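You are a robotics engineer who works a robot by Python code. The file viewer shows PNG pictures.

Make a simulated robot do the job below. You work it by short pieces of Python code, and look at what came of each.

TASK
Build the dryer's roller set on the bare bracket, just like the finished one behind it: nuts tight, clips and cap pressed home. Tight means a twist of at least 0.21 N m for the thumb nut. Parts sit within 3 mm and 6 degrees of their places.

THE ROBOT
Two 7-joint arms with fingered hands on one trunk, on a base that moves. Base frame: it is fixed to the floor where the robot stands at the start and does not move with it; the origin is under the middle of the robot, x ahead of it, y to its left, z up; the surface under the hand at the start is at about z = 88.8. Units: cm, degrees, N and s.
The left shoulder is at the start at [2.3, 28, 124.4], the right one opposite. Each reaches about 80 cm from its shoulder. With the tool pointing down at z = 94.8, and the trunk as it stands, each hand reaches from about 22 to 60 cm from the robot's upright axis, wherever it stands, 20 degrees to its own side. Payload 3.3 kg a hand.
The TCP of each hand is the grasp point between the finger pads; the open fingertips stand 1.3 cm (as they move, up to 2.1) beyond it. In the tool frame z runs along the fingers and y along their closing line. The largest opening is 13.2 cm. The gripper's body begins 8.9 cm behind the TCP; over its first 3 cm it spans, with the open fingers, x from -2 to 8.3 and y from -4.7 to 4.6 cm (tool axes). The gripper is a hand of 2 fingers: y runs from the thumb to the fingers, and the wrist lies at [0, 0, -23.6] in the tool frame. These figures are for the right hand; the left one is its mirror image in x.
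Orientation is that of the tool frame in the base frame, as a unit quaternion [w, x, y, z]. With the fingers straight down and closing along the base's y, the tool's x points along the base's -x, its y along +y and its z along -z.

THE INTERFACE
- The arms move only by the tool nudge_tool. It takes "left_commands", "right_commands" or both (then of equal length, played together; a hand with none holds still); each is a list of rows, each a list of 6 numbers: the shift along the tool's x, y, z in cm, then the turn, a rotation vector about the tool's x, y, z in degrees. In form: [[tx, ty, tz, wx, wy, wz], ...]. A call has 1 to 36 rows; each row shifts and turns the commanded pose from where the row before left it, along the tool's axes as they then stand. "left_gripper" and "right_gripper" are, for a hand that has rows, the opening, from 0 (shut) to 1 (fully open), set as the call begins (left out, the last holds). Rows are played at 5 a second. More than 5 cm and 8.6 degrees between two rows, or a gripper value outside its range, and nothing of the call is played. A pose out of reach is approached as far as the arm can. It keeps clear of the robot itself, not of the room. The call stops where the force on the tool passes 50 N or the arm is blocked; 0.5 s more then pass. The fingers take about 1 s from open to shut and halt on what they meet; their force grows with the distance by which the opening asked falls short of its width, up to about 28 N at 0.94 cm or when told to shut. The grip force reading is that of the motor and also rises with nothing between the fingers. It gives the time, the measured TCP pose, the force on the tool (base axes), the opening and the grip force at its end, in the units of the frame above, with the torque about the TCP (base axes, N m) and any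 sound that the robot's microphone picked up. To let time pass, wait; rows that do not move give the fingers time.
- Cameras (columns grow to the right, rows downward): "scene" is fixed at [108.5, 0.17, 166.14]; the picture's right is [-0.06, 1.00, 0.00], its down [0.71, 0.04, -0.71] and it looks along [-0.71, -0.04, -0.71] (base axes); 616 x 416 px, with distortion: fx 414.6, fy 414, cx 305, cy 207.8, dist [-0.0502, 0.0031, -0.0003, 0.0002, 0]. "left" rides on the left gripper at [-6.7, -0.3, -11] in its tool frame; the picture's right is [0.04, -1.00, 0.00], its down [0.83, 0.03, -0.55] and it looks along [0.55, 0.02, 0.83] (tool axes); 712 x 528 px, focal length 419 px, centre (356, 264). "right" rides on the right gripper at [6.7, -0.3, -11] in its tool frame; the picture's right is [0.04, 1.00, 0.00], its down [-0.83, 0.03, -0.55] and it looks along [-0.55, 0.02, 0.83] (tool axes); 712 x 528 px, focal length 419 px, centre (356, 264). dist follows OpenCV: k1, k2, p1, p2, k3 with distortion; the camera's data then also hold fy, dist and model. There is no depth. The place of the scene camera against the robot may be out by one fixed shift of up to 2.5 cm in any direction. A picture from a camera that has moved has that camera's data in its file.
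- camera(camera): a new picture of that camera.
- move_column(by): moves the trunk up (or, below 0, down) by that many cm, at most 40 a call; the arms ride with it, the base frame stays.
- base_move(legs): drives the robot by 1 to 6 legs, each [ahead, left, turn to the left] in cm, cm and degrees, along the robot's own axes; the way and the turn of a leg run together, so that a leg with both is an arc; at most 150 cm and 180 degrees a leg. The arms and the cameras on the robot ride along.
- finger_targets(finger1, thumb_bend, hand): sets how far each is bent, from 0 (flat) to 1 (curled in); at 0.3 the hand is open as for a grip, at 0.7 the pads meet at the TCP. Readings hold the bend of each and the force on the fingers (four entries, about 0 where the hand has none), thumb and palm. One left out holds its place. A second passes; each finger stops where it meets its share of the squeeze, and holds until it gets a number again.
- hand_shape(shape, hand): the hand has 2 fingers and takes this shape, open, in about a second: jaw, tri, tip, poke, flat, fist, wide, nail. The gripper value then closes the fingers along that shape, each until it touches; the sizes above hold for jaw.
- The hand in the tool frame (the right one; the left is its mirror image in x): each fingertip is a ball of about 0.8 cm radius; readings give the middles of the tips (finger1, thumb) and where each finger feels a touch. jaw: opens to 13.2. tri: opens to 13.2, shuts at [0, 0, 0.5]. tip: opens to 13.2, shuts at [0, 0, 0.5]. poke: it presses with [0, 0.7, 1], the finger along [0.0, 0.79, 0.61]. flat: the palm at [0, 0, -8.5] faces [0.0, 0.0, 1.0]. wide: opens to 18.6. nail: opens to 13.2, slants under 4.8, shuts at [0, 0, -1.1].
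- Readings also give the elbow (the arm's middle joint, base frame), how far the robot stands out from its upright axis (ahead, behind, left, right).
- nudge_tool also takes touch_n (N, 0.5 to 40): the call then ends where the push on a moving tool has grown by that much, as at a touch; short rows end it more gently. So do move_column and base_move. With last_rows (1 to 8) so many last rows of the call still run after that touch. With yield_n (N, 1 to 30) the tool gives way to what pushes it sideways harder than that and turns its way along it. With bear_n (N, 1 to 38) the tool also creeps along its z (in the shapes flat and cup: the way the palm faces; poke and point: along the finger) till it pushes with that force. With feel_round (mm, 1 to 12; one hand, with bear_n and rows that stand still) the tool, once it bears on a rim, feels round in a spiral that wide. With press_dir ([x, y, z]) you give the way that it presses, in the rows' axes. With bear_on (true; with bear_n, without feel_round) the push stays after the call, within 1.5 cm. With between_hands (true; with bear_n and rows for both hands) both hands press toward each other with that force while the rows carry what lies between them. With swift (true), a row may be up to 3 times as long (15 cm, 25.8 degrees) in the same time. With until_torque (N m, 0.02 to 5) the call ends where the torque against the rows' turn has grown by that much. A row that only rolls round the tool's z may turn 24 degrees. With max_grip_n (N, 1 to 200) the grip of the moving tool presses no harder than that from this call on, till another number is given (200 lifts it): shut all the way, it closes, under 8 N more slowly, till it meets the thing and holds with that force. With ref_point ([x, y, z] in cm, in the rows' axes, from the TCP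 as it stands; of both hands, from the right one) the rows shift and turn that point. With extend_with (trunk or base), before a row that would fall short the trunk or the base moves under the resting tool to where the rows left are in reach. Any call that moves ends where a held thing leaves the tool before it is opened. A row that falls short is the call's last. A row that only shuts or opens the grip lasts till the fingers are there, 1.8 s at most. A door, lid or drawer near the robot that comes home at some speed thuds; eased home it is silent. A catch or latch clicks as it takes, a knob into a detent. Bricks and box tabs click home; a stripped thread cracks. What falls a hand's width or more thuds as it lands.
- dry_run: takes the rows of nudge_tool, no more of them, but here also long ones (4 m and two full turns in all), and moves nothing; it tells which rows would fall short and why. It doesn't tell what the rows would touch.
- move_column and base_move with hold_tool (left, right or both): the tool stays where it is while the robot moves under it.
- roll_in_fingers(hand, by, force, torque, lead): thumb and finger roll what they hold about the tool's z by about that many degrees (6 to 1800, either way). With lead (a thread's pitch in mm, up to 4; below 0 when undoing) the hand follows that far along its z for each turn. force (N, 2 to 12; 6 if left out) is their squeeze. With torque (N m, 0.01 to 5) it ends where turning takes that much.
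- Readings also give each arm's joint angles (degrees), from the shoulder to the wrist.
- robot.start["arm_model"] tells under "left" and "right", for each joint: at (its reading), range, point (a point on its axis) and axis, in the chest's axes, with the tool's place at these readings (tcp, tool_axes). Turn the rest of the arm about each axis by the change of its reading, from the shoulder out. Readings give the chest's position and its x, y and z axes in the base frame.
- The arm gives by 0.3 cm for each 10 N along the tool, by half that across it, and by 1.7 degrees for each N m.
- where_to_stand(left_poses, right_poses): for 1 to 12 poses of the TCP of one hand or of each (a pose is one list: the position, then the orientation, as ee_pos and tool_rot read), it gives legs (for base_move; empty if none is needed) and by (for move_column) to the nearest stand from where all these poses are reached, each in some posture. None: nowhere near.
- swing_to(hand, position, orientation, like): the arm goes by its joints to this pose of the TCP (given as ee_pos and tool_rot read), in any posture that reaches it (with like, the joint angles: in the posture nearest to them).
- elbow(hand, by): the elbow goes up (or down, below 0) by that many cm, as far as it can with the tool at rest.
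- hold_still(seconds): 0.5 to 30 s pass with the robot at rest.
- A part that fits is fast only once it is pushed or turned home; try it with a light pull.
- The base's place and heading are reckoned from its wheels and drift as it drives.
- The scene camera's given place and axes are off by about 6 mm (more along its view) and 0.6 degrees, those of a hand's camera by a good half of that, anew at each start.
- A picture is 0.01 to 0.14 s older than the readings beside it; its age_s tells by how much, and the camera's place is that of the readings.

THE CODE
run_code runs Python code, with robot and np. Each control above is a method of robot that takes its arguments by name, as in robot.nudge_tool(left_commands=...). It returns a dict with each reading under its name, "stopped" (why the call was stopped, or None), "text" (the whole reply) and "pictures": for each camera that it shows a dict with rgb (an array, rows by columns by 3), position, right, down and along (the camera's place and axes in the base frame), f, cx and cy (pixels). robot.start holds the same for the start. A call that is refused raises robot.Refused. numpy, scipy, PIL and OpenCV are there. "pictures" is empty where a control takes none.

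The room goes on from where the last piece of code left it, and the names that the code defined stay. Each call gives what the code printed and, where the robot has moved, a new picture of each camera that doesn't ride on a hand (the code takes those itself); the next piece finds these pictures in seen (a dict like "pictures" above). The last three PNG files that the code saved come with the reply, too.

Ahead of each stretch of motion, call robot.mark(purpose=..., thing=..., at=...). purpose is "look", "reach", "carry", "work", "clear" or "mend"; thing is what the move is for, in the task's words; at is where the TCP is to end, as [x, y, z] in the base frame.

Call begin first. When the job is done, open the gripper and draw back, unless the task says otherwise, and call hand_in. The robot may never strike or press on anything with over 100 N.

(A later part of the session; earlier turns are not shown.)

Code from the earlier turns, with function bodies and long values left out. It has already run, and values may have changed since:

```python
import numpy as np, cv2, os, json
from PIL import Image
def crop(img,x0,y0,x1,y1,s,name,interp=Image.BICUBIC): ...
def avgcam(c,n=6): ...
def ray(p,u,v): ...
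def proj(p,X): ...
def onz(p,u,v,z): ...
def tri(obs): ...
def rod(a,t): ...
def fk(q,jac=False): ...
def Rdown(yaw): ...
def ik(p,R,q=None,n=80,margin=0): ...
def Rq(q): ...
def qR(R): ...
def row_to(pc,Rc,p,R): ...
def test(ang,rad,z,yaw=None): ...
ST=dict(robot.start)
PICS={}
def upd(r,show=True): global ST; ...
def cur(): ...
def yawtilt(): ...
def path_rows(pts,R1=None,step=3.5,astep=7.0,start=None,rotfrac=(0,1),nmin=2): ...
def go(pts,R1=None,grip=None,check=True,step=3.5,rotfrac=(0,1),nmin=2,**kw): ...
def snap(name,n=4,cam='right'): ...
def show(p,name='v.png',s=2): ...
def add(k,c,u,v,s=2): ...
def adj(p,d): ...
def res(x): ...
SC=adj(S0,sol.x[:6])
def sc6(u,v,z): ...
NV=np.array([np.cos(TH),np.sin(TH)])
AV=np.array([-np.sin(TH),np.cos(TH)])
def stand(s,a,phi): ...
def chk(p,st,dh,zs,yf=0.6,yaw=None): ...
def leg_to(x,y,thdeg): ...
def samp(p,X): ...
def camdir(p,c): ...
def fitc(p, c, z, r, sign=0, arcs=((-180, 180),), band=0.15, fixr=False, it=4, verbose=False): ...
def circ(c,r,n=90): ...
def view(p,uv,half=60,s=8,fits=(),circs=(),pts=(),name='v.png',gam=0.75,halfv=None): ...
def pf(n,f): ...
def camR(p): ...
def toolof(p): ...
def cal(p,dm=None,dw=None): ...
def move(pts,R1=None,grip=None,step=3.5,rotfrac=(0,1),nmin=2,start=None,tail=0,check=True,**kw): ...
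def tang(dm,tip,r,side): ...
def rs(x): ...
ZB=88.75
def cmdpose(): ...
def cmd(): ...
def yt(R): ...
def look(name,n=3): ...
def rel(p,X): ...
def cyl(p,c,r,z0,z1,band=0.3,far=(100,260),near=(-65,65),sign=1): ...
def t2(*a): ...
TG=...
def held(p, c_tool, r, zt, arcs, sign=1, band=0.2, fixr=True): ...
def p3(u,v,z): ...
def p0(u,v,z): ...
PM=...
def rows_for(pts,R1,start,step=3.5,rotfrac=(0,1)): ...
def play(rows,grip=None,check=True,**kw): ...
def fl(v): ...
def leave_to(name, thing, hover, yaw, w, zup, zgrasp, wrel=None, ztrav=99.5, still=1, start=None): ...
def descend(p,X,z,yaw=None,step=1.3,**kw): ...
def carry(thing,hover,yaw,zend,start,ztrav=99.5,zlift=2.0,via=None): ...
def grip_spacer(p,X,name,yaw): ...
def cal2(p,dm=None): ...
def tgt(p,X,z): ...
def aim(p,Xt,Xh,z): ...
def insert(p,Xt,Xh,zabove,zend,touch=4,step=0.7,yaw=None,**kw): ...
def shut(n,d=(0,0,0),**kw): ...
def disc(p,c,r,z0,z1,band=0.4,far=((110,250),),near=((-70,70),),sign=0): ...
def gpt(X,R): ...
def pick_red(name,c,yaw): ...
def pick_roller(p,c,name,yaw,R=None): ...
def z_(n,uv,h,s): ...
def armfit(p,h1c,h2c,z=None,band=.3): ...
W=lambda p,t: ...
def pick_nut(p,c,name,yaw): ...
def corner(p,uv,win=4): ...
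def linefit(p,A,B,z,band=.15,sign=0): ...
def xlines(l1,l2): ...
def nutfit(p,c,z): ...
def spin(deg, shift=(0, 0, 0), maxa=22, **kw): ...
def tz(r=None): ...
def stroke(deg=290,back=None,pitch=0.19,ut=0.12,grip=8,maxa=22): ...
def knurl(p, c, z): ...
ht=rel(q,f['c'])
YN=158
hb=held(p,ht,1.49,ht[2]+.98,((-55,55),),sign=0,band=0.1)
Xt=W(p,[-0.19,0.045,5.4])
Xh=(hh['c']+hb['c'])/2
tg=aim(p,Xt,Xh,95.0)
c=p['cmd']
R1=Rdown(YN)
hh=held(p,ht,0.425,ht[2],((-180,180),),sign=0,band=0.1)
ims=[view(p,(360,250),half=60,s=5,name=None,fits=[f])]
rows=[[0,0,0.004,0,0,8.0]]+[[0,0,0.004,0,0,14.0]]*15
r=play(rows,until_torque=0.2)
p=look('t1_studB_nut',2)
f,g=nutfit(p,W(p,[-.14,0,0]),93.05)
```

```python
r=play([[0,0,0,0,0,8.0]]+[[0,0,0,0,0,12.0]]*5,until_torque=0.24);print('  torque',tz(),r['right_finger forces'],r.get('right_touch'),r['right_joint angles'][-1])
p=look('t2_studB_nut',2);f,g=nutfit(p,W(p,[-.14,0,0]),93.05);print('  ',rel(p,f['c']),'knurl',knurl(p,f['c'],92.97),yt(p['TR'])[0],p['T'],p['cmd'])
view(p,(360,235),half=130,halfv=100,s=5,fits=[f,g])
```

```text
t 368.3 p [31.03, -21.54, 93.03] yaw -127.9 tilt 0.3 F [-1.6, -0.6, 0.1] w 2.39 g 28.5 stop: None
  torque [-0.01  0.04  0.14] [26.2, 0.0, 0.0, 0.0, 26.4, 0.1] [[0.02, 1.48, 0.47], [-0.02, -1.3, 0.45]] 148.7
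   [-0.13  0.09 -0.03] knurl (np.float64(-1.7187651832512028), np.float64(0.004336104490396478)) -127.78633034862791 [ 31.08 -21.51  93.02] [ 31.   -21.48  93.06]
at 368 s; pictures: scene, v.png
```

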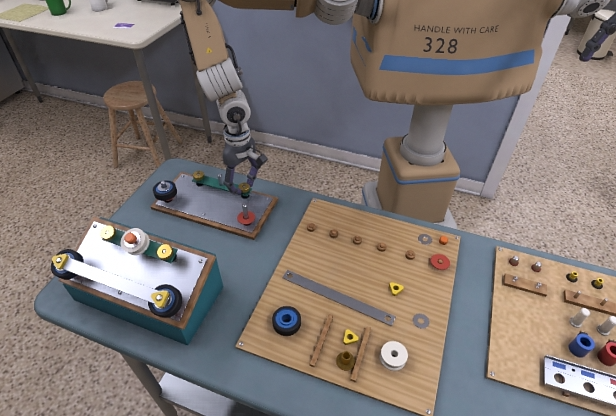

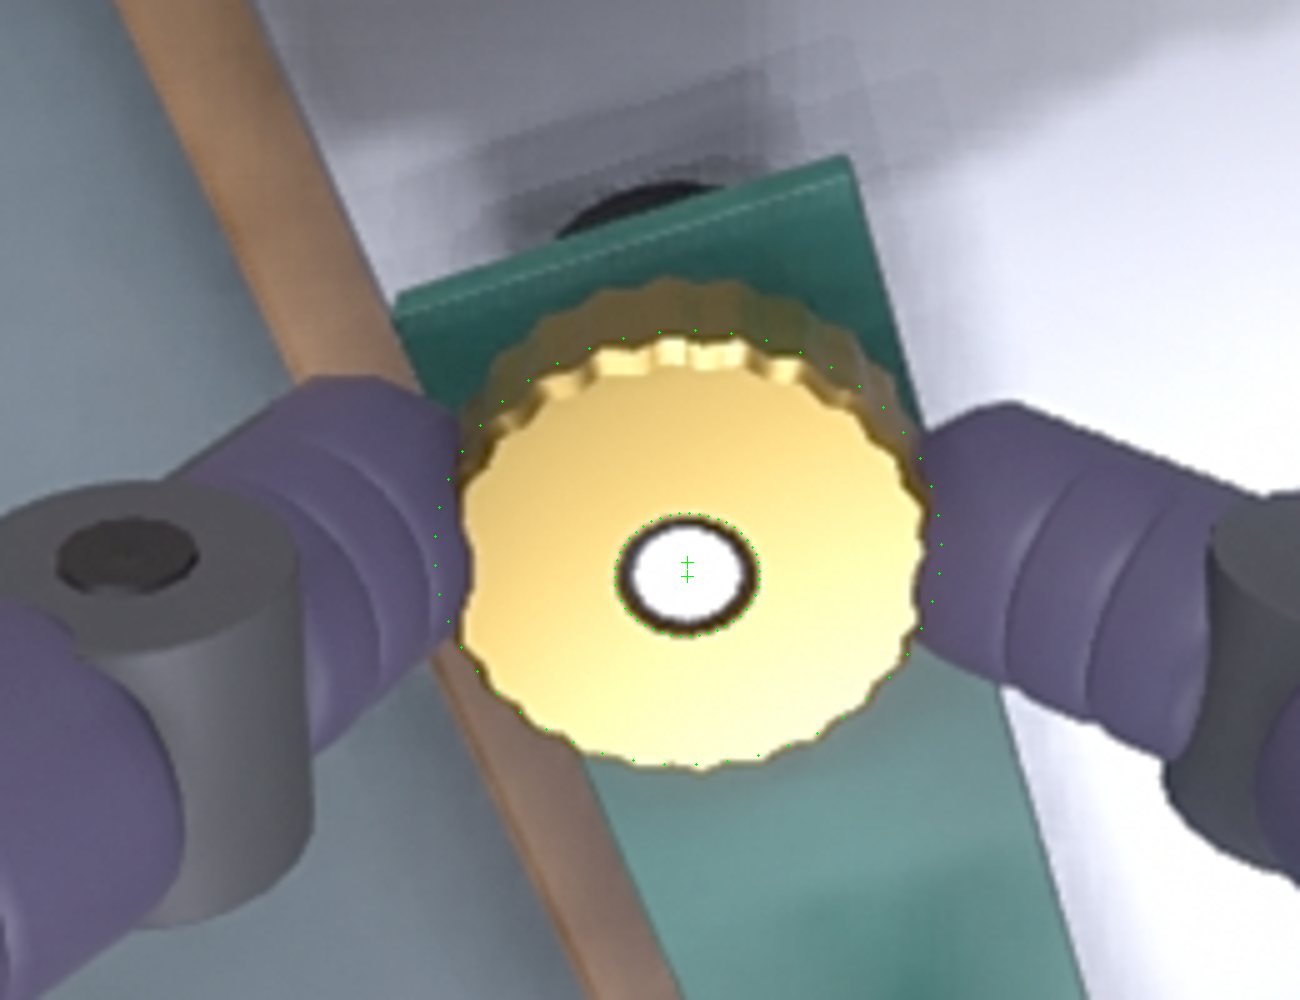

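```python
play([[0]*6]+spin(-130),grip=3.7/13.2);r=shut(200);print(tz())
p=look('t3_studB_nut',2);f,g=nutfit(p,W(p,[-.14,0,0]),93.05);print('  ',rel(p,f['c']),'knurl',knurl(p,f['c'],92.97),yt(p['TR'])[0])
r=play([[0,0,0,0,0,8.0]]+[[0,0,0,0,0,12.0]]*5,until_torque=0.3);print('  torque',tz(),r['right_finger forces'],r.get('right_touch'),r['right_joint angles'][-1])
p=look('t4_studB_nut',2);f,g=nutfit(p,W(p,[-.14,0,0]),93.05);print('  ',rel(p,f['c']),'knurl',knurl(p,f['c'],92.97),yt(p['TR'])[0],p['T'],p['cmd'])
view(p,(360,235),half=130,halfv=100,s=5,fits=[f,g])
```

```text
t 370.9 p [31.08, -21.61, 93.12] yaw 2.1 tilt 0.3 F [0.2, 0.1, 0.2] w 3.74 g 0.1 stop: None
t 372.1 p [31.01, -21.49, 93.05] yaw 1.6 tilt 0.2 F [0.3, -0.6, -0.7] w 2.59 g 28.1 stop: None
[[-0.06, 1.91, 0.42], [0.05, -1.89, 0.39]] [[0.11, 1.55, 0.38], [-0.04, -1.42, 0.42]]
[ 0.02  0.01 -0.12]
   [-0.14  0.02 -0.  ] knurl (np.float64(0.15309359835848102), np.float64(0.008452228771526744)) 1.6285532141808001
t 374.4 p [31.05, -21.52, 92.94] yaw -55.5 tilt 0.3 F [-0.7, -1.4, 3.6] w 2.57 g 27.8 stop: stopped in row 6 (right hand): the torque grew by the amount asked; the commanded pose is now the measured one
  torque [ 0.01 -0.07  0.11] [26.1, 0.1, 0.1, 0.0, 27.7, 0.1] [[-0.06, 1.35, 0.47], [0.05, -1.4, 0.4]] 76.8
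   [-0.22  0.01  0.02] knurl (np.float64(0.9026400448242339), np.float64(0.008020599005517331)) -55.51899347624556 [ 30.95 -21.48  93.07] [ 31.03 -21.5   93.08]
at 374 s; pictures: scene, v.png
```

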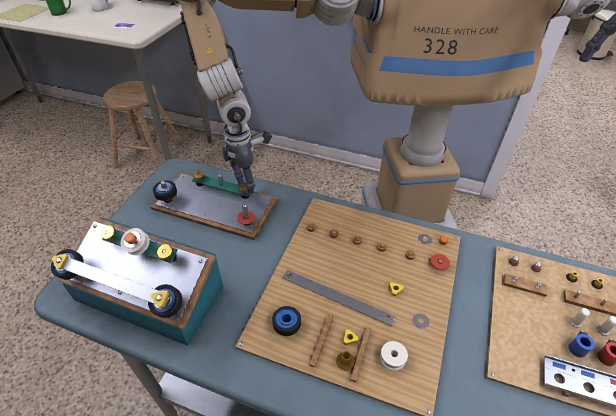

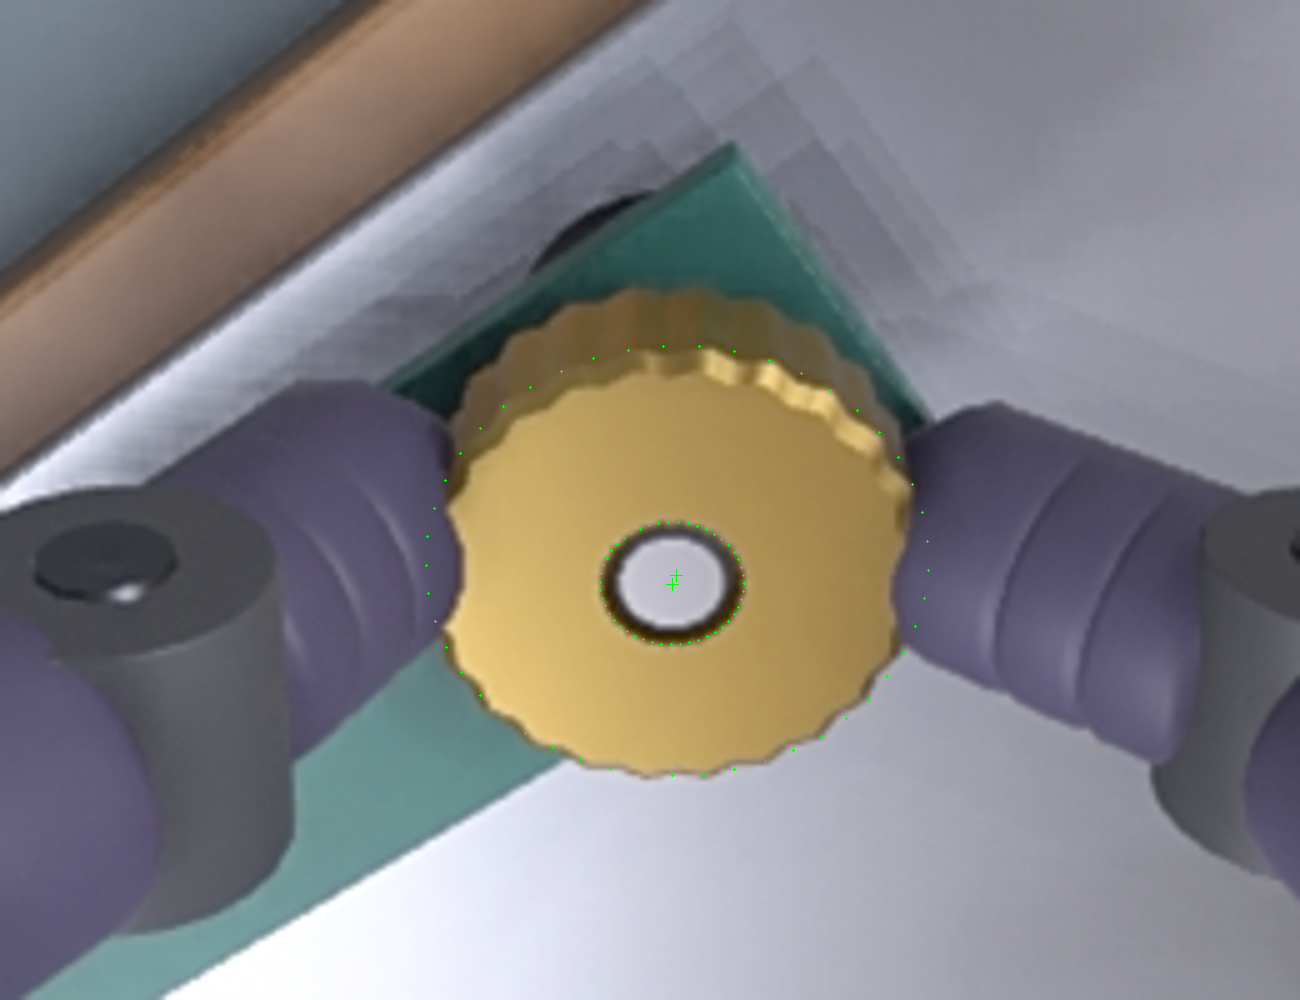

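```python
r=play([[0,0,-0.02,0,0,8.0]]+[[0,0,-0.01,0,0,12.0]]*4,until_torque=0.24);print('  torque',tz(),r['right_finger forces'],r.get('right_touch'),r['right_joint angles'][-1])
p=look('t5_studB_nut',2);f,g=nutfit(p,W(p,[-.2,0,0]),93.05);print('  ',rel(p,f['c']),'knurl',knurl(p,f['c'],92.97),yt(p['TR'])[0],p['T'],p['cmd'])
def tipoff(p,f):
    t=fitc(p,f['c'],f['c'][2],.3,band=.05,sign=-1);h=fitc(p,f['c'],f['c'][2],.42,band=.05,sign=1);return round(float(rel(p,t['c'])[0]-rel(p,h['c'])[0])/0.6,3),round(t['r'],3),round(h['r'],3)
for n in ['r5_studA_nut','r7_studA_nut','r9_studA_nut','t0_studA_nut','t5_studA_nut','t6_studA_nut','r4_studB_nut','t1_studB_nut','t2_studB_nut','t3_studB_nut','t4_studB_nut','t5_studB_nut']:
    q=cal2(PICS[n]);best=None
    for x0 in (-.4,-.15,.15):
        ff=fitc(q,W(q,[x0,0.03,0]),93.05,.425,band=.1,sign=1,fixr=True)
        if best is None or ff['inl']>best['inl']:best=ff
    print(n,'tip below top',tipoff(q,best))
view(p,(360,235),half=130,halfv=100,s=5,fits=[f,g])
```

```text
t 375.6 p [31.03, -21.18, 93.05] yaw -76.8 tilt 0.6 F [-2.9, 5.4, -0.2] w 2.54 g 28.1 stop: stopped in row 3 (right hand): the torque grew by the amount asked; the commanded pose is now the measured one
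  torque [ 0.   -0.01 -0.06] [24.8, 0.0, 0.0, 0.1, 25.9, 0.0] [[-0.13, 1.4, 0.36], [-0.14, -1.39, 0.42]] 98.3
   [-0.43  0.02  0.01] knurl (np.float64(1.7545829805267392), np.float64(0.007901886350606778)) -76.77746144791513 [ 30.98 -21.24  93.06] [ 31.04 -21.49  93.09]
r5_studA_nut tip below top (0.098, 0.307, 0.425)
r7_studA_nut tip below top (0.06, 0.312, 0.418)
r9_studA_nut tip below top (0.019, 0.313, 0.416)
t0_studA_nut tip below top (0.027, 0.315, 0.417)
t5_studA_nut tip below top (0.023, 0.313, 0.417)
t6_studA_nut tip below top (0.028, 0.312, 0.416)
r4_studB_nut tip below top (0.104, 0.306, 0.421)
t1_studB_nut tip below top (0.043, 0.31, 0.424)
t2_studB_nut tip below top (0.032, 0.312, 0.419)
t3_studB_nut tip below top (0.029, 0.305, 0.421)
t4_studB_nut tip below top (0.023, 0.309, 0.422)
t5_studB_nut tip below top (0.02, 0.309, 0.414)
at 376 s; pictures: scene, v.png
```

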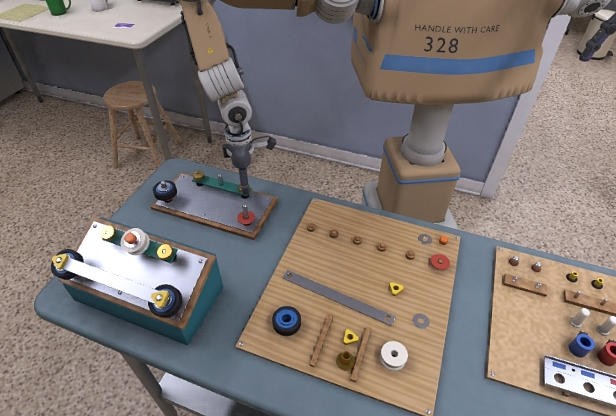

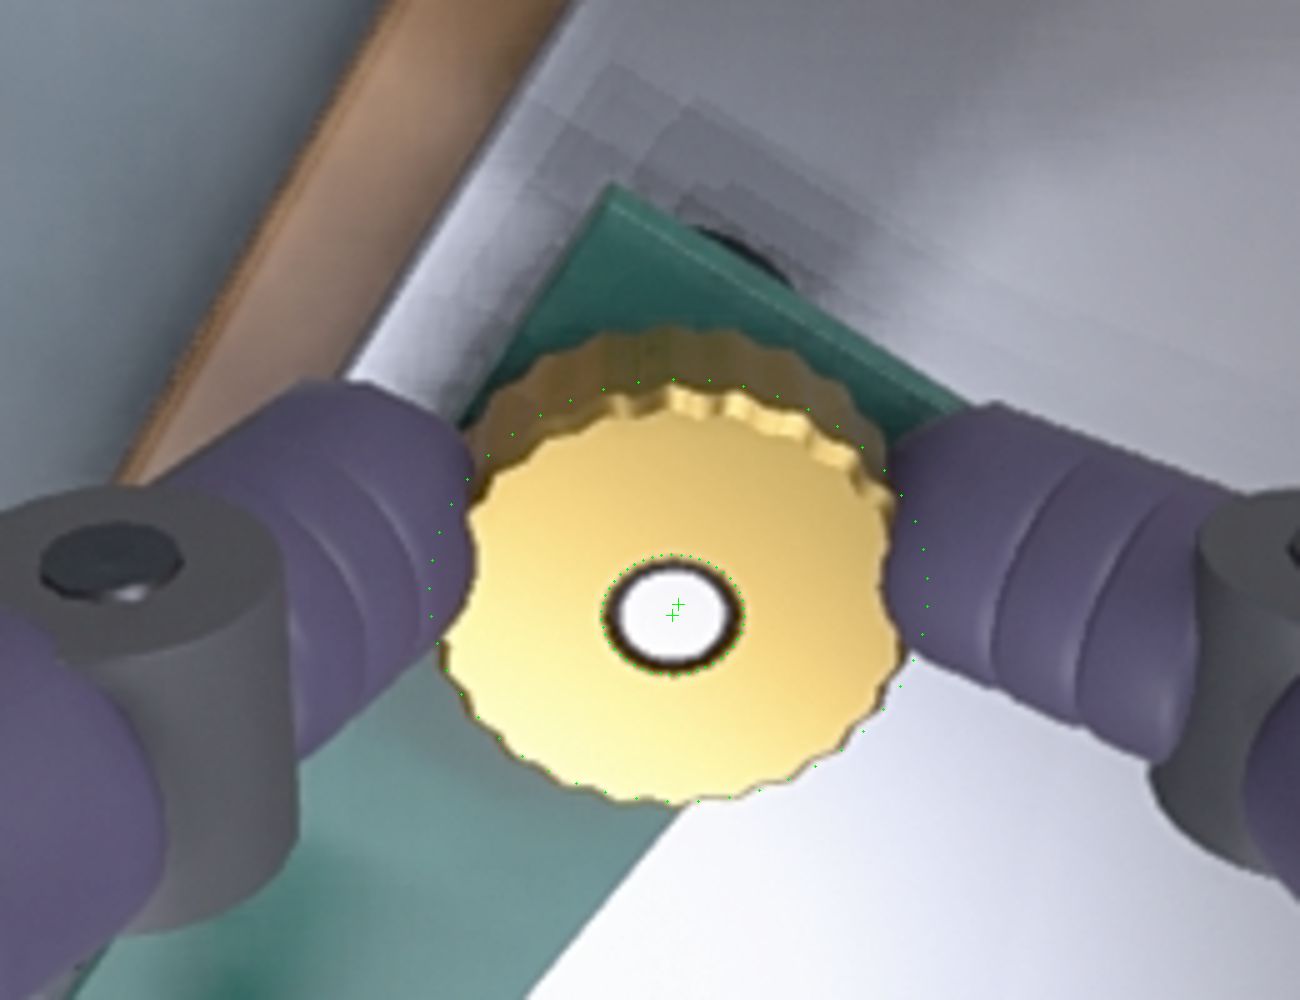

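```python
c,R=p['cmd'],p['cmdR']
robot.mark(purpose='clear',thing='second thumb nut',at=fl([c[0],c[1],97.0]))
play([[0]*6]+rows_for([[c[0],c[1],97.0]],R,(c,R),step=2.2),grip=4.2/13.2)
c=np.array([c[0],c[1],97.0]);h=np.array([50.0,26.45,93.3])
robot.mark(purpose='reach',thing='third red washer',at=fl([h[0],h[1],90.24]))
r=play(rows_for([c+[0.8,4,2.2],[40,0,100],[48,20,97.5],h],Rdown(15),(c,R),step=4),grip=5.8/13.2)
q,ht=pick_red('red3',h[:2],15)
```

```text
t 378.3 p [30.91, -21.54, 96.95] yaw -76.5 tilt 0.7 F [0.5, 0.2, 0.8] w 4.26 g 0.0 stop: None
t 382.9 p [50.06, 26.43, 93.3] yaw 15.2 tilt 0.1 F [0.0, 0.0, 0.2] w 5.68 g 0.0 stop: None
top [50.01 26.46 89.82] r 2.193 inl 1.00
t 383.9 p [49.92, 26.57, 90.41] yaw 15.2 tilt 0.2 F [0.6, -0.2, 0.3] w 5.68 g 0.1 stop: None
[-0.07 -0.05  0.49] [49.9  26.55 90.31]
t 385.2 p [49.86, 26.42, 90.31] yaw 15.2 tilt 0.1 F [-0.4, 0.6, 0.1] w 3.83 g 5.7 stop: None
[[0.05, 2.77, 0.49], [-0.01, -2.71, 0.48]] [[0.09, 2.34, 0.52], [-0.15, -2.14, 0.59]]
top [49.98 26.57 89.82] r 2.200 inl 1.00
[-0.19  0.02  0.47] [49.81 26.49 90.29]
at 385 s; pictures: scene, a.png, v.png
```

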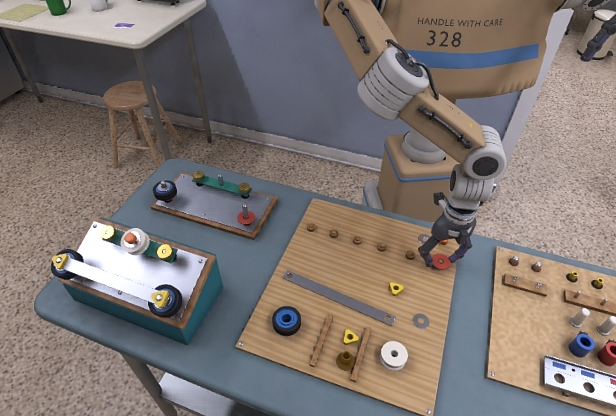

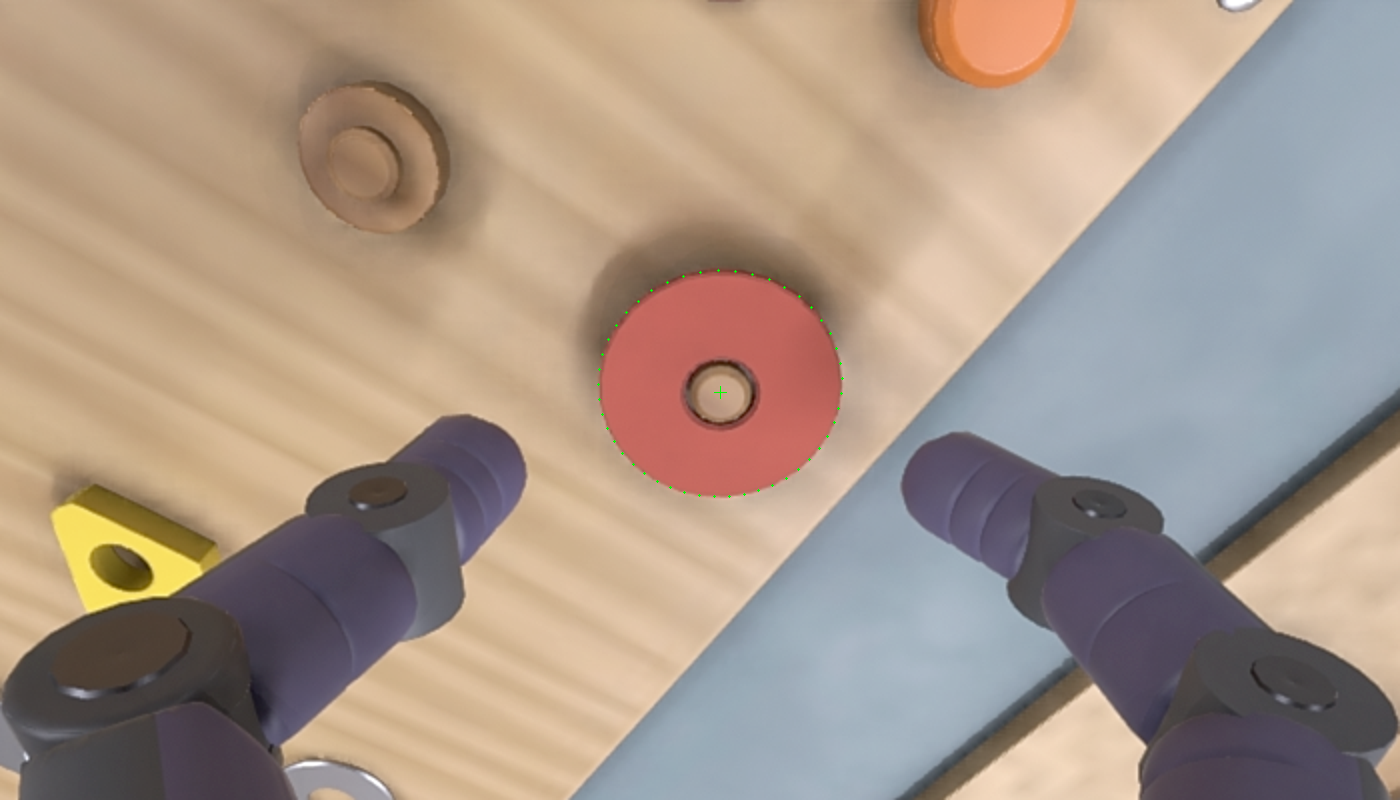

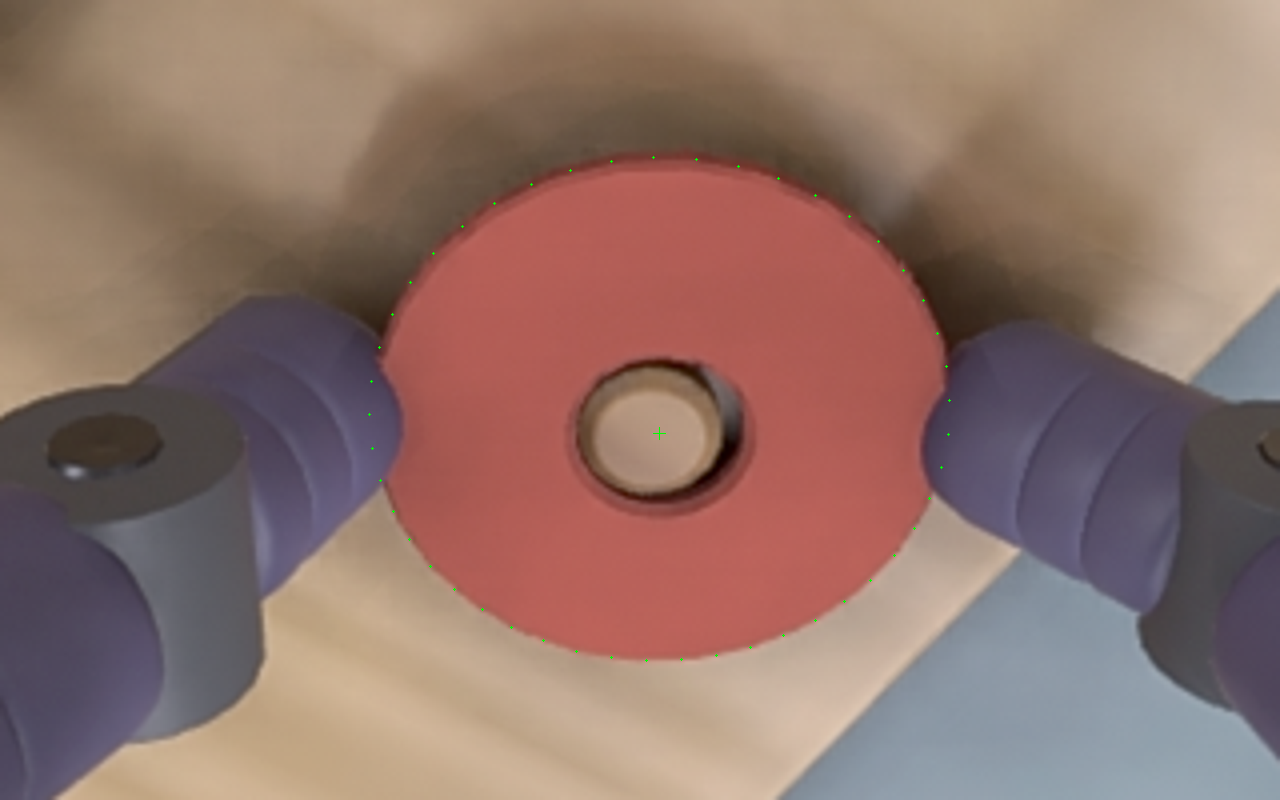

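```python
ht=np.array([-0.15,0.02,0.42]);c=q['cmd'];YP=-95
TG['pin']=np.array([29.08,-28.05,95.0])
r=carry('red washer',np.r_[TG['pin'][:2],96.35],YP,92.4,(q['cmd'],q['cmdR']),via=[c+[0,0,2],c+[-2.5,-4,7],[39,-2,100],[31,-22,99.3],[29.3,-27.3,97.8]])
p=look('h_pin_red');print(p['T'],p['cmd'],p['tcp'],r.get('right_touch'))
hb=held(p,ht,2.2,ht[2],((120,240),),sign=0);hh=held(p,ht,0.7,ht[2],((-180,180),),sign=0,band=0.06,fixr=False);print(hb['t'],hh['t'],hh['r'],hb['inl'])
view(p,(360,225),half=130,halfv=110,s=5,fits=[hb,hh],circs=[(TG['pin'],0.4),(TG['pin']-[0,0,.23],0.6)])
```

```text
t 391.5 p [29.19, -28.07, 96.48] yaw -94.9 tilt 0.2 F [-0.3, -0.2, 0.4] w 3.9 g 6.0 stop: None
[ 29.02 -28.13  96.35] [ 29.09 -28.05  96.37] [ 29.19 -28.07  96.48] [[0.12, 2.11, 0.51], [-0.05, -2.06, 0.45]]
[-0.17 -0.01  0.42] [-0.13  0.01  0.42] 0.6188588038272421 0.9666666666666667
at 391 s; pictures: scene, v.png
```

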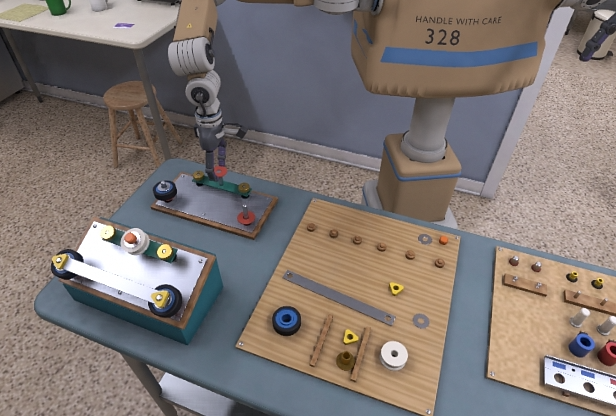

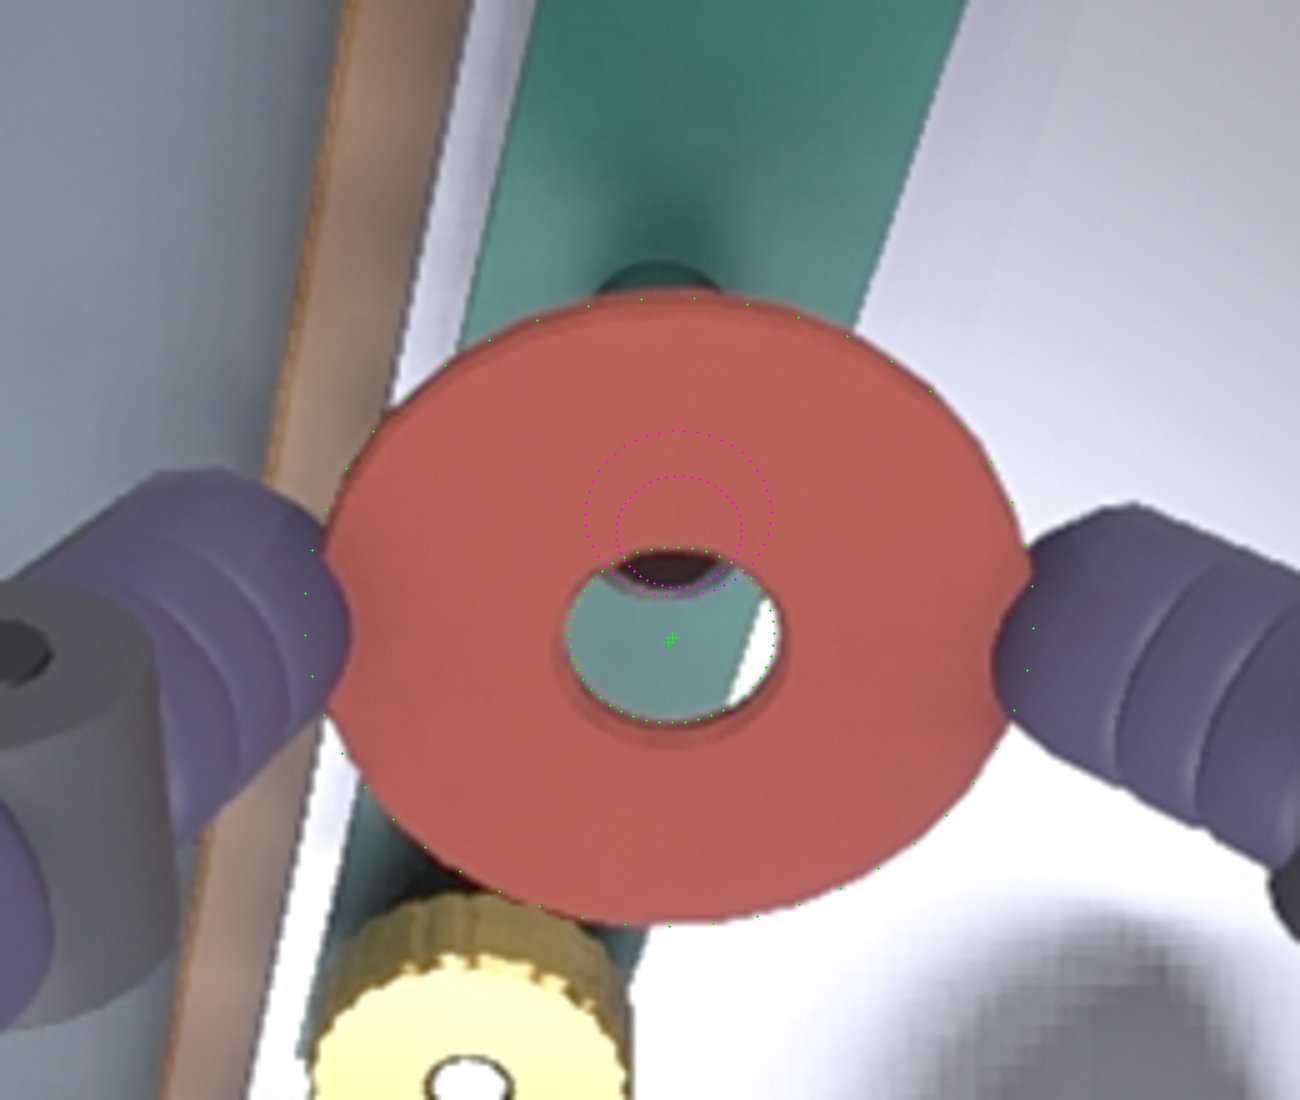

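```python
f1=fitc(p,TG['pin'],91.55,.6,arcs=((-45,45),),band=.2,fixr=True,sign=1);print(rel(p,f1['c']),rel(p,TG['pin']))
Xt=(TG['pin']+p['TR']@np.array([0,-0.06,0])+f1['c'])/2;Xh=W(p,[-0.19,0.0,0.45]);print(rel(p,Xt))
r=insert(p,Xt,Xh,96.1,92.42,step=0.4,touch=3,yaw=YP)
p=look('s_pin_red');print(p['T'],p['cmd'],p['tcp'],r['right_fingertips'])
view(p,(360,260),half=150,halfv=130,s=4)
```

```text
[-0.   -0.04  4.81] [0.09 0.05 1.35]
[ 0.04 -0.02  3.08]
t 394.2 p [28.93, -27.87, 92.43] yaw -94.9 tilt 0.2 F [0.8, -0.2, -0.2] w 3.91 g 6.0 stop: None
[ 29.07 -27.89  92.4 ] [ 29.03 -27.89  92.39] [ 28.93 -27.87  92.43] [[-0.05, 2.67, 0.46], [-0.01, -2.71, 0.48]]
at 394 s; pictures: scene, v.png
```

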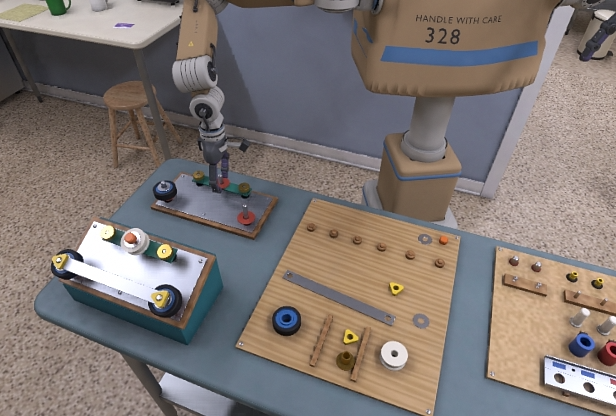

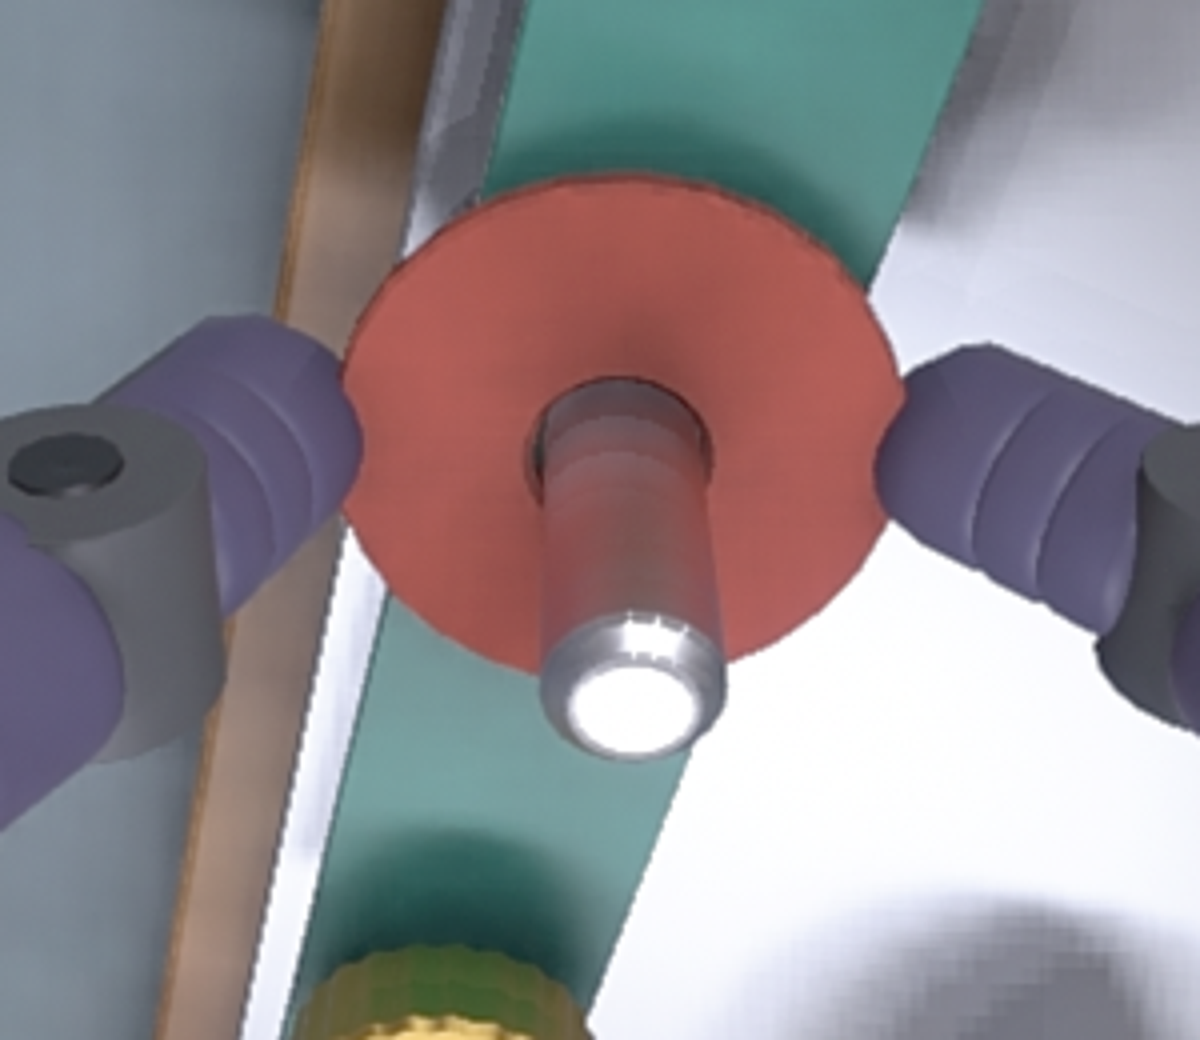

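```python
print('wall',[ (onz(SC,u,v,0)[:2]@NV).round(1) for u,v in [(215,142),(290,158),(400,180),(485,197)]])
cC,RC=p['cmd'],p['cmdR'];B0=np.array(ST['robot x, y, heading']);print(B0,ST['chest position'])
def R2(t): t=np.radians(t);return np.array([[np.cos(t),-np.sin(t)],[np.sin(t),np.cos(t)]])
def chain(st,ddh,W_):
    c,th,Rz=st;th=np.degrees(th);out=[(cC,RC),(cC+[0,0,5],RC)]
    for X,yw in W_:
        q=R2(B0[2])@(Rz.T@(np.array(X[:2])-c))+B0[:2];out.append((np.r_[q,X[2]-ddh],Rdown(yw-th+B0[2])))
    tx=robot.dry_run(right_commands=[row_to(*out[i],*out[i+1]) for i in range(len(out)-1)])['text']
    return 'ok' if tx.startswith('every') else tx.split('short:')[1][:95]
PM.update(w3=np.array([64.85,20.3,88.95]),cap=np.array([43.2,28.2,90.2]),pulley=np.array([73.1,13.9,91]),bush2=np.array([74.4,4.8,91.3]),roll2=np.array([67.1,-7.0,91]),clip2=np.array([69.7,5.7,89.6]),clip1=np.array([57.65,15.75,89.6]))
MID=[46,-8,100]
def trial(s,a,phi,ddh):
    st=stand(s,a,phi);print('stand',s,a,phi,ddh,st[0],np.degrees(st[1]).round(1),'corner %.1f'%(s+16.4*np.cos(np.radians(phi))-14*np.sin(np.radians(phi))+10))
    for k,yw,zg in [('bush2',-15,90.8),('pulley',10,90.4),('roll2',0,90.4),('w3',20,89.0),('w2',30,89.0),('cap',30,90.2),('strap',73,89.0),('clip2',20,90.1)]:
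        v=PM[k];print('  ',k,chain(st,ddh,[(MID,0),(np.r_[v[:2],95],yw),(np.r_[v[:2],zg],yw)]))
    for k,yw,z0,z1 in [('postA',-40,99,95),('postB',-40,99,93),('pin',-50,98,93)]:
        v=TG[k];print('  ',k,chain(st,ddh,[(MID,0),(np.r_[v[:2],z0],yw),(np.r_[v[:2],z1],yw)]))
trial(23.2,11.5,42,0)
trial(22.5,11.5,40,-2)
```

```text
wall [np.float64(-86.4), np.float64(-87.9), np.float64(-91.6), np.float64(-94.3)]
[11.24 27.2  10.1 ] [11.61, 27.09, 138.38]
stand 23.2 11.5 42 0 [11.58 28.64] 25.1 corner 36.0
   bush2 ok
   pulley ok
   roll2 ok
   w3 ok
   w2 ok
   cap ok
   strap ok
   clip2 ok
   postA ok
   postB ok
   pin ok
stand 22.5 11.5 40 -2 [11.77 29.32] 23.1 corner 36.1
   bush2 ok
   pulley ok
   roll2 ok
   w3 ok
   w2 ok
   cap ok
   strap ok
   clip2 ok
   postA ok
   postB ok
   pin ok
at 394 s; pictures: scene
```

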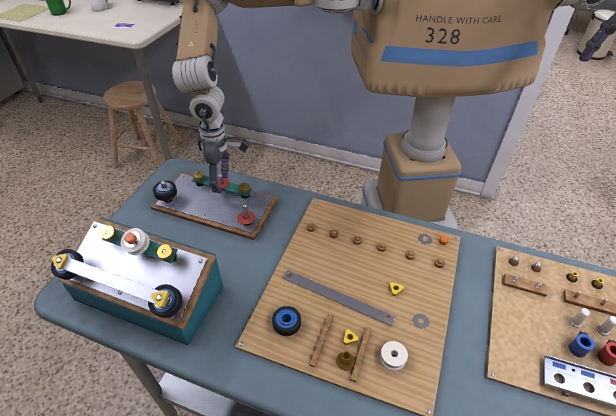

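```python
r1c,r2c=cal(PICS['r1']),cal(PICS['r2'])
for n,a,b in [('box bottom R',(818,576),(798,462)),('box bottom L',(315,434),(400,340)),('board top R',(847,737),(819,566)),('clip R',(690,932),(698,732)),('cap',(493,836),(549,622))]:
    X,e=tri([(r1c,a[0]/2,a[1]/2),(r2c,b[0]/2,b[1]/2)]);print(n,X,e,'n,a',(X[:2]@NV).round(1),(X[:2]@AV).round(1))
c,R=cC,RC
robot.mark(purpose='clear',thing='red washer',at=fl([c[0],c[1],97.0]))
play([[0]*6]+rows_for([[c[0],c[1],97.0]],R,(c,R),step=2.2),grip=5.8/13.2)
p=look('o_pin_red');view(p,(360,190),half=130,halfv=110,s=4,name='a.png')
c,R=p['cmd'],p['cmdR']
robot.mark(purpose='reach',thing='second brass bushing',at=[74.4,4.8,90.8])
play(rows_for([c+[1.5,3,2.6],[40,-14,100.5],[50,-5,100]],Rdown(-25),(c,R),step=4),grip=3.6/13.2)
lg=leg_to(11.8,28.6,25.3);print(lg)
r=upd(robot.base_move(legs=[lg]));print(r['robot x, y, heading'],r['stands out'])
p=look('st2');print(p['T'],p['cmd']);show(p)
```

```text
box bottom R [ 58.16 -22.13  89.02] [0.06, 0.06] n,a 62.1 -4.3
box bottom L [ 50.4  -49.19  88.58] [0.01, 0.01] n,a 62.5 -32.4
board top R [ 59.11 -21.77 100.29] [0.02, 0.02] n,a 62.9 -3.6
clip R [ 70.61 -28.73 103.23] [0.01, 0.01] n,a 75.9 -7.0
cap [ 59.49 -37.15 105.89] [0.07, 0.07] n,a 67.7 -18.2
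t 396.1 p [29.01, -27.81, 96.92] yaw -94.9 tilt 0.2 F [-0.5, 0.3, 0.0] w 5.81 g 0.1 stop: None
t 399.0 p [50.04, -4.89, 99.93] yaw -24.8 tilt 0.2 F [-1.1, -0.3, 0.7] w 3.46 g 0.1 stop: None
[0.96195511984351, 1.1668863869948614, 15.200000000000001]
t 400.4 p [57.69, 7.59, 99.99] yaw -9.8 tilt 0.2 F [0.1, -0.3, -1.2] w 3.46 g 0.2 stop: None
[11.88, 28.54, 25.2] [38.6, 29.7, 45.1, 59.0]
[ 57.57   7.65 100.05] [ 57.61   7.65 100.05]
at 400 s; pictures: scene, a.png, v.png
```

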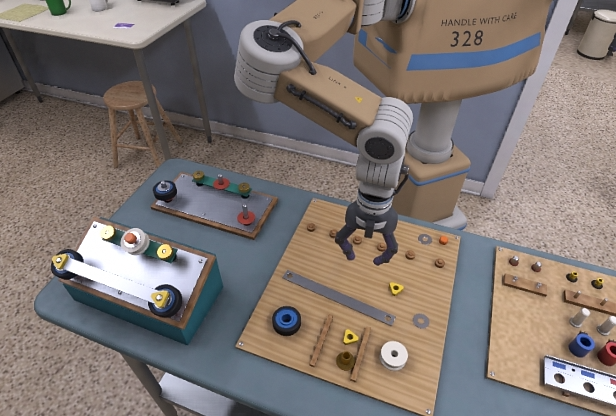

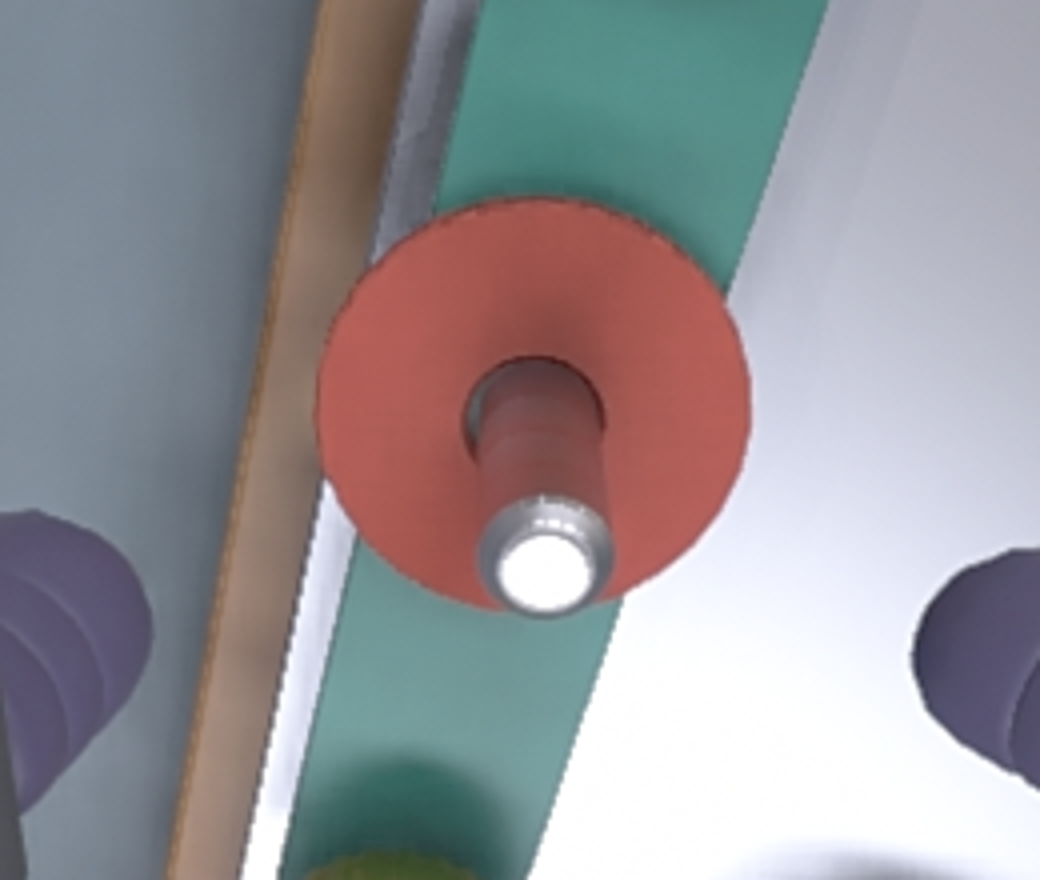

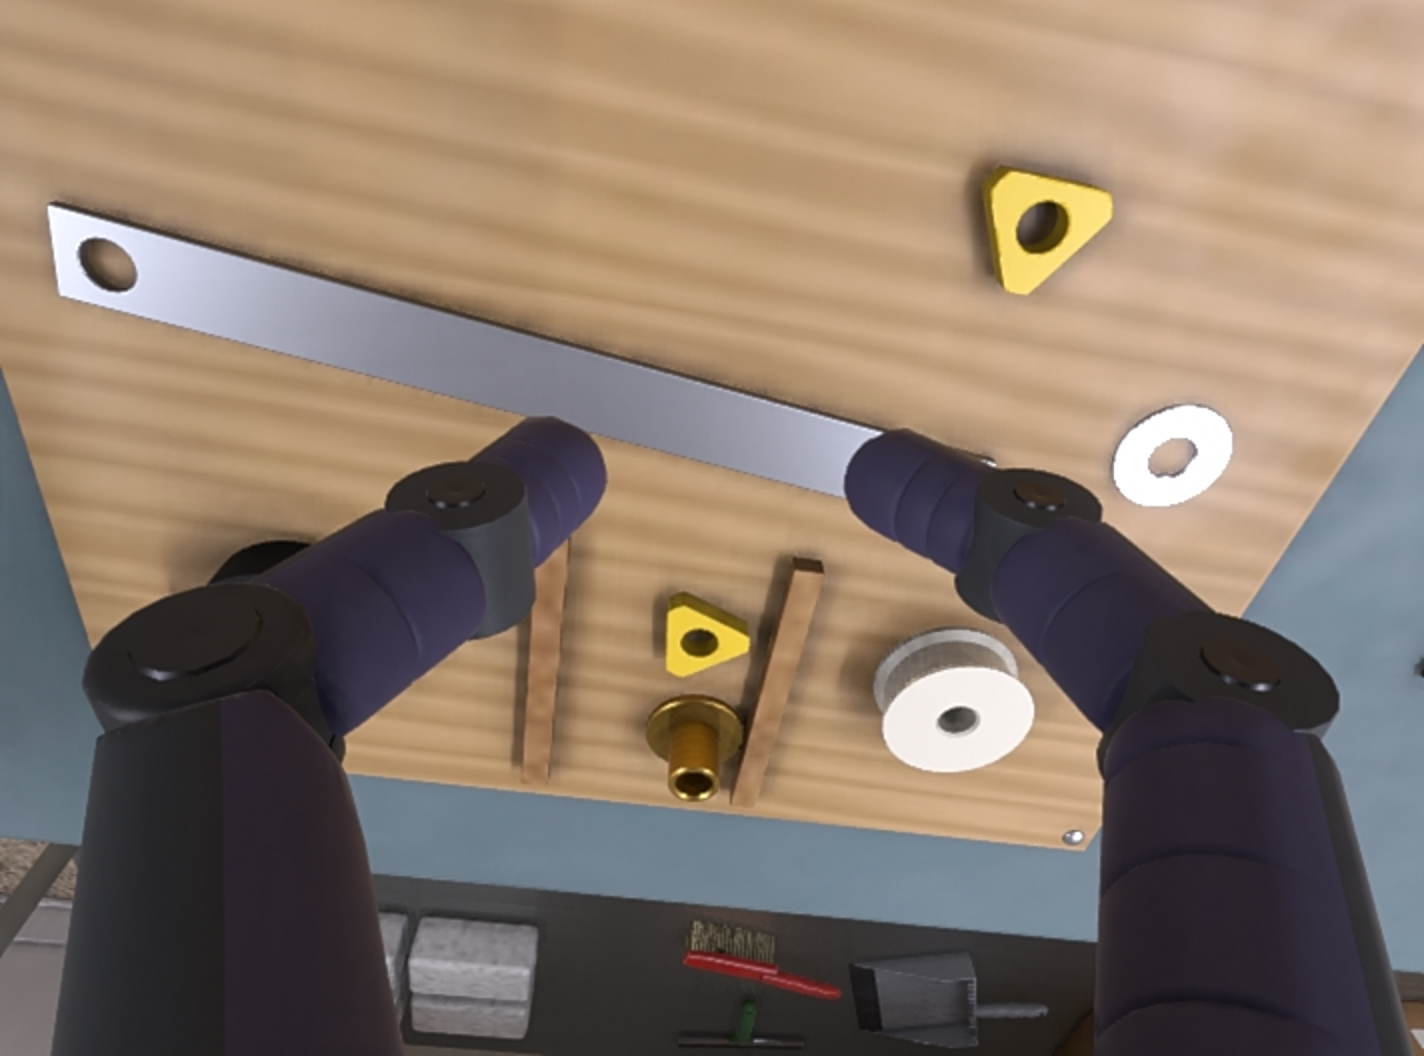

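```python
for k,uv,z in [('strapA',(108,264),89.0),('clip1',(1042,226),89.7),('w3',(1172,457),88.95),('clip2',(699,641),89.7),('pulley',(957,718),91.0),('bush2',(693,783),91.3)]:
    print(k,onz(p,uv[0]/2-.5,uv[1]/2-.5,z),PM.get(k))
b2=onz(p,346,391,91.3)
r=play(rows_for([np.r_[b2[:2]-[3,-0.5],96.2],np.r_[b2[:2],94.0]],Rdown(-10),(p['cmd'],p['cmdR']),step=3.5),grip=3.4/13.2)
print(r['right_joint angles'])
p=look('h_bush2');print(p['T'],p['cmd'])
ff=fitc(p,b2,ZB+.05,1.8,band=0.4,arcs=((-70,90),),fixr=True,sign=1);pf('flange',ff)
ft=fitc(p,ff['c'],ZB+2.53,0.88,band=0.08,arcs=((110,250),),fixr=True);pf('top',ft)
view(p,(358,190),half=170,halfv=120,s=4,fits=[ff,ft])
```

```text
strapA [55.43 -7.9  89.  ] None
clip1 [57.36 15.43 89.7 ] [57.65 15.75 89.6 ]
w3 [64.76 20.03 88.95] [64.85 20.3  88.95]
clip2 [69.36  5.4  89.7 ] [69.7  5.7 89.6]
pulley [72.66 13.56 91.  ] [73.1 13.9 91. ]
bush2 [74.37  4.51 91.3 ] [74.4  4.8 91.3]
t 403.0 p [74.39, 4.47, 93.92] yaw -10.1 tilt 0.2 F [0.1, -0.3, 0.4] w 3.31 g 0.0 stop: None
[77.0, 29.4, -122.5, 25.7, -59.4, 28.2, 43.0]
[74.29  4.48 93.9 ] [74.42  4.45 94.  ]
flange [74.41  4.53 88.8 ] r 1.800 inl 0.80
top [74.48  4.53 91.28] r 0.880 inl 0.97
at 403 s; pictures: scene, v.png
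```

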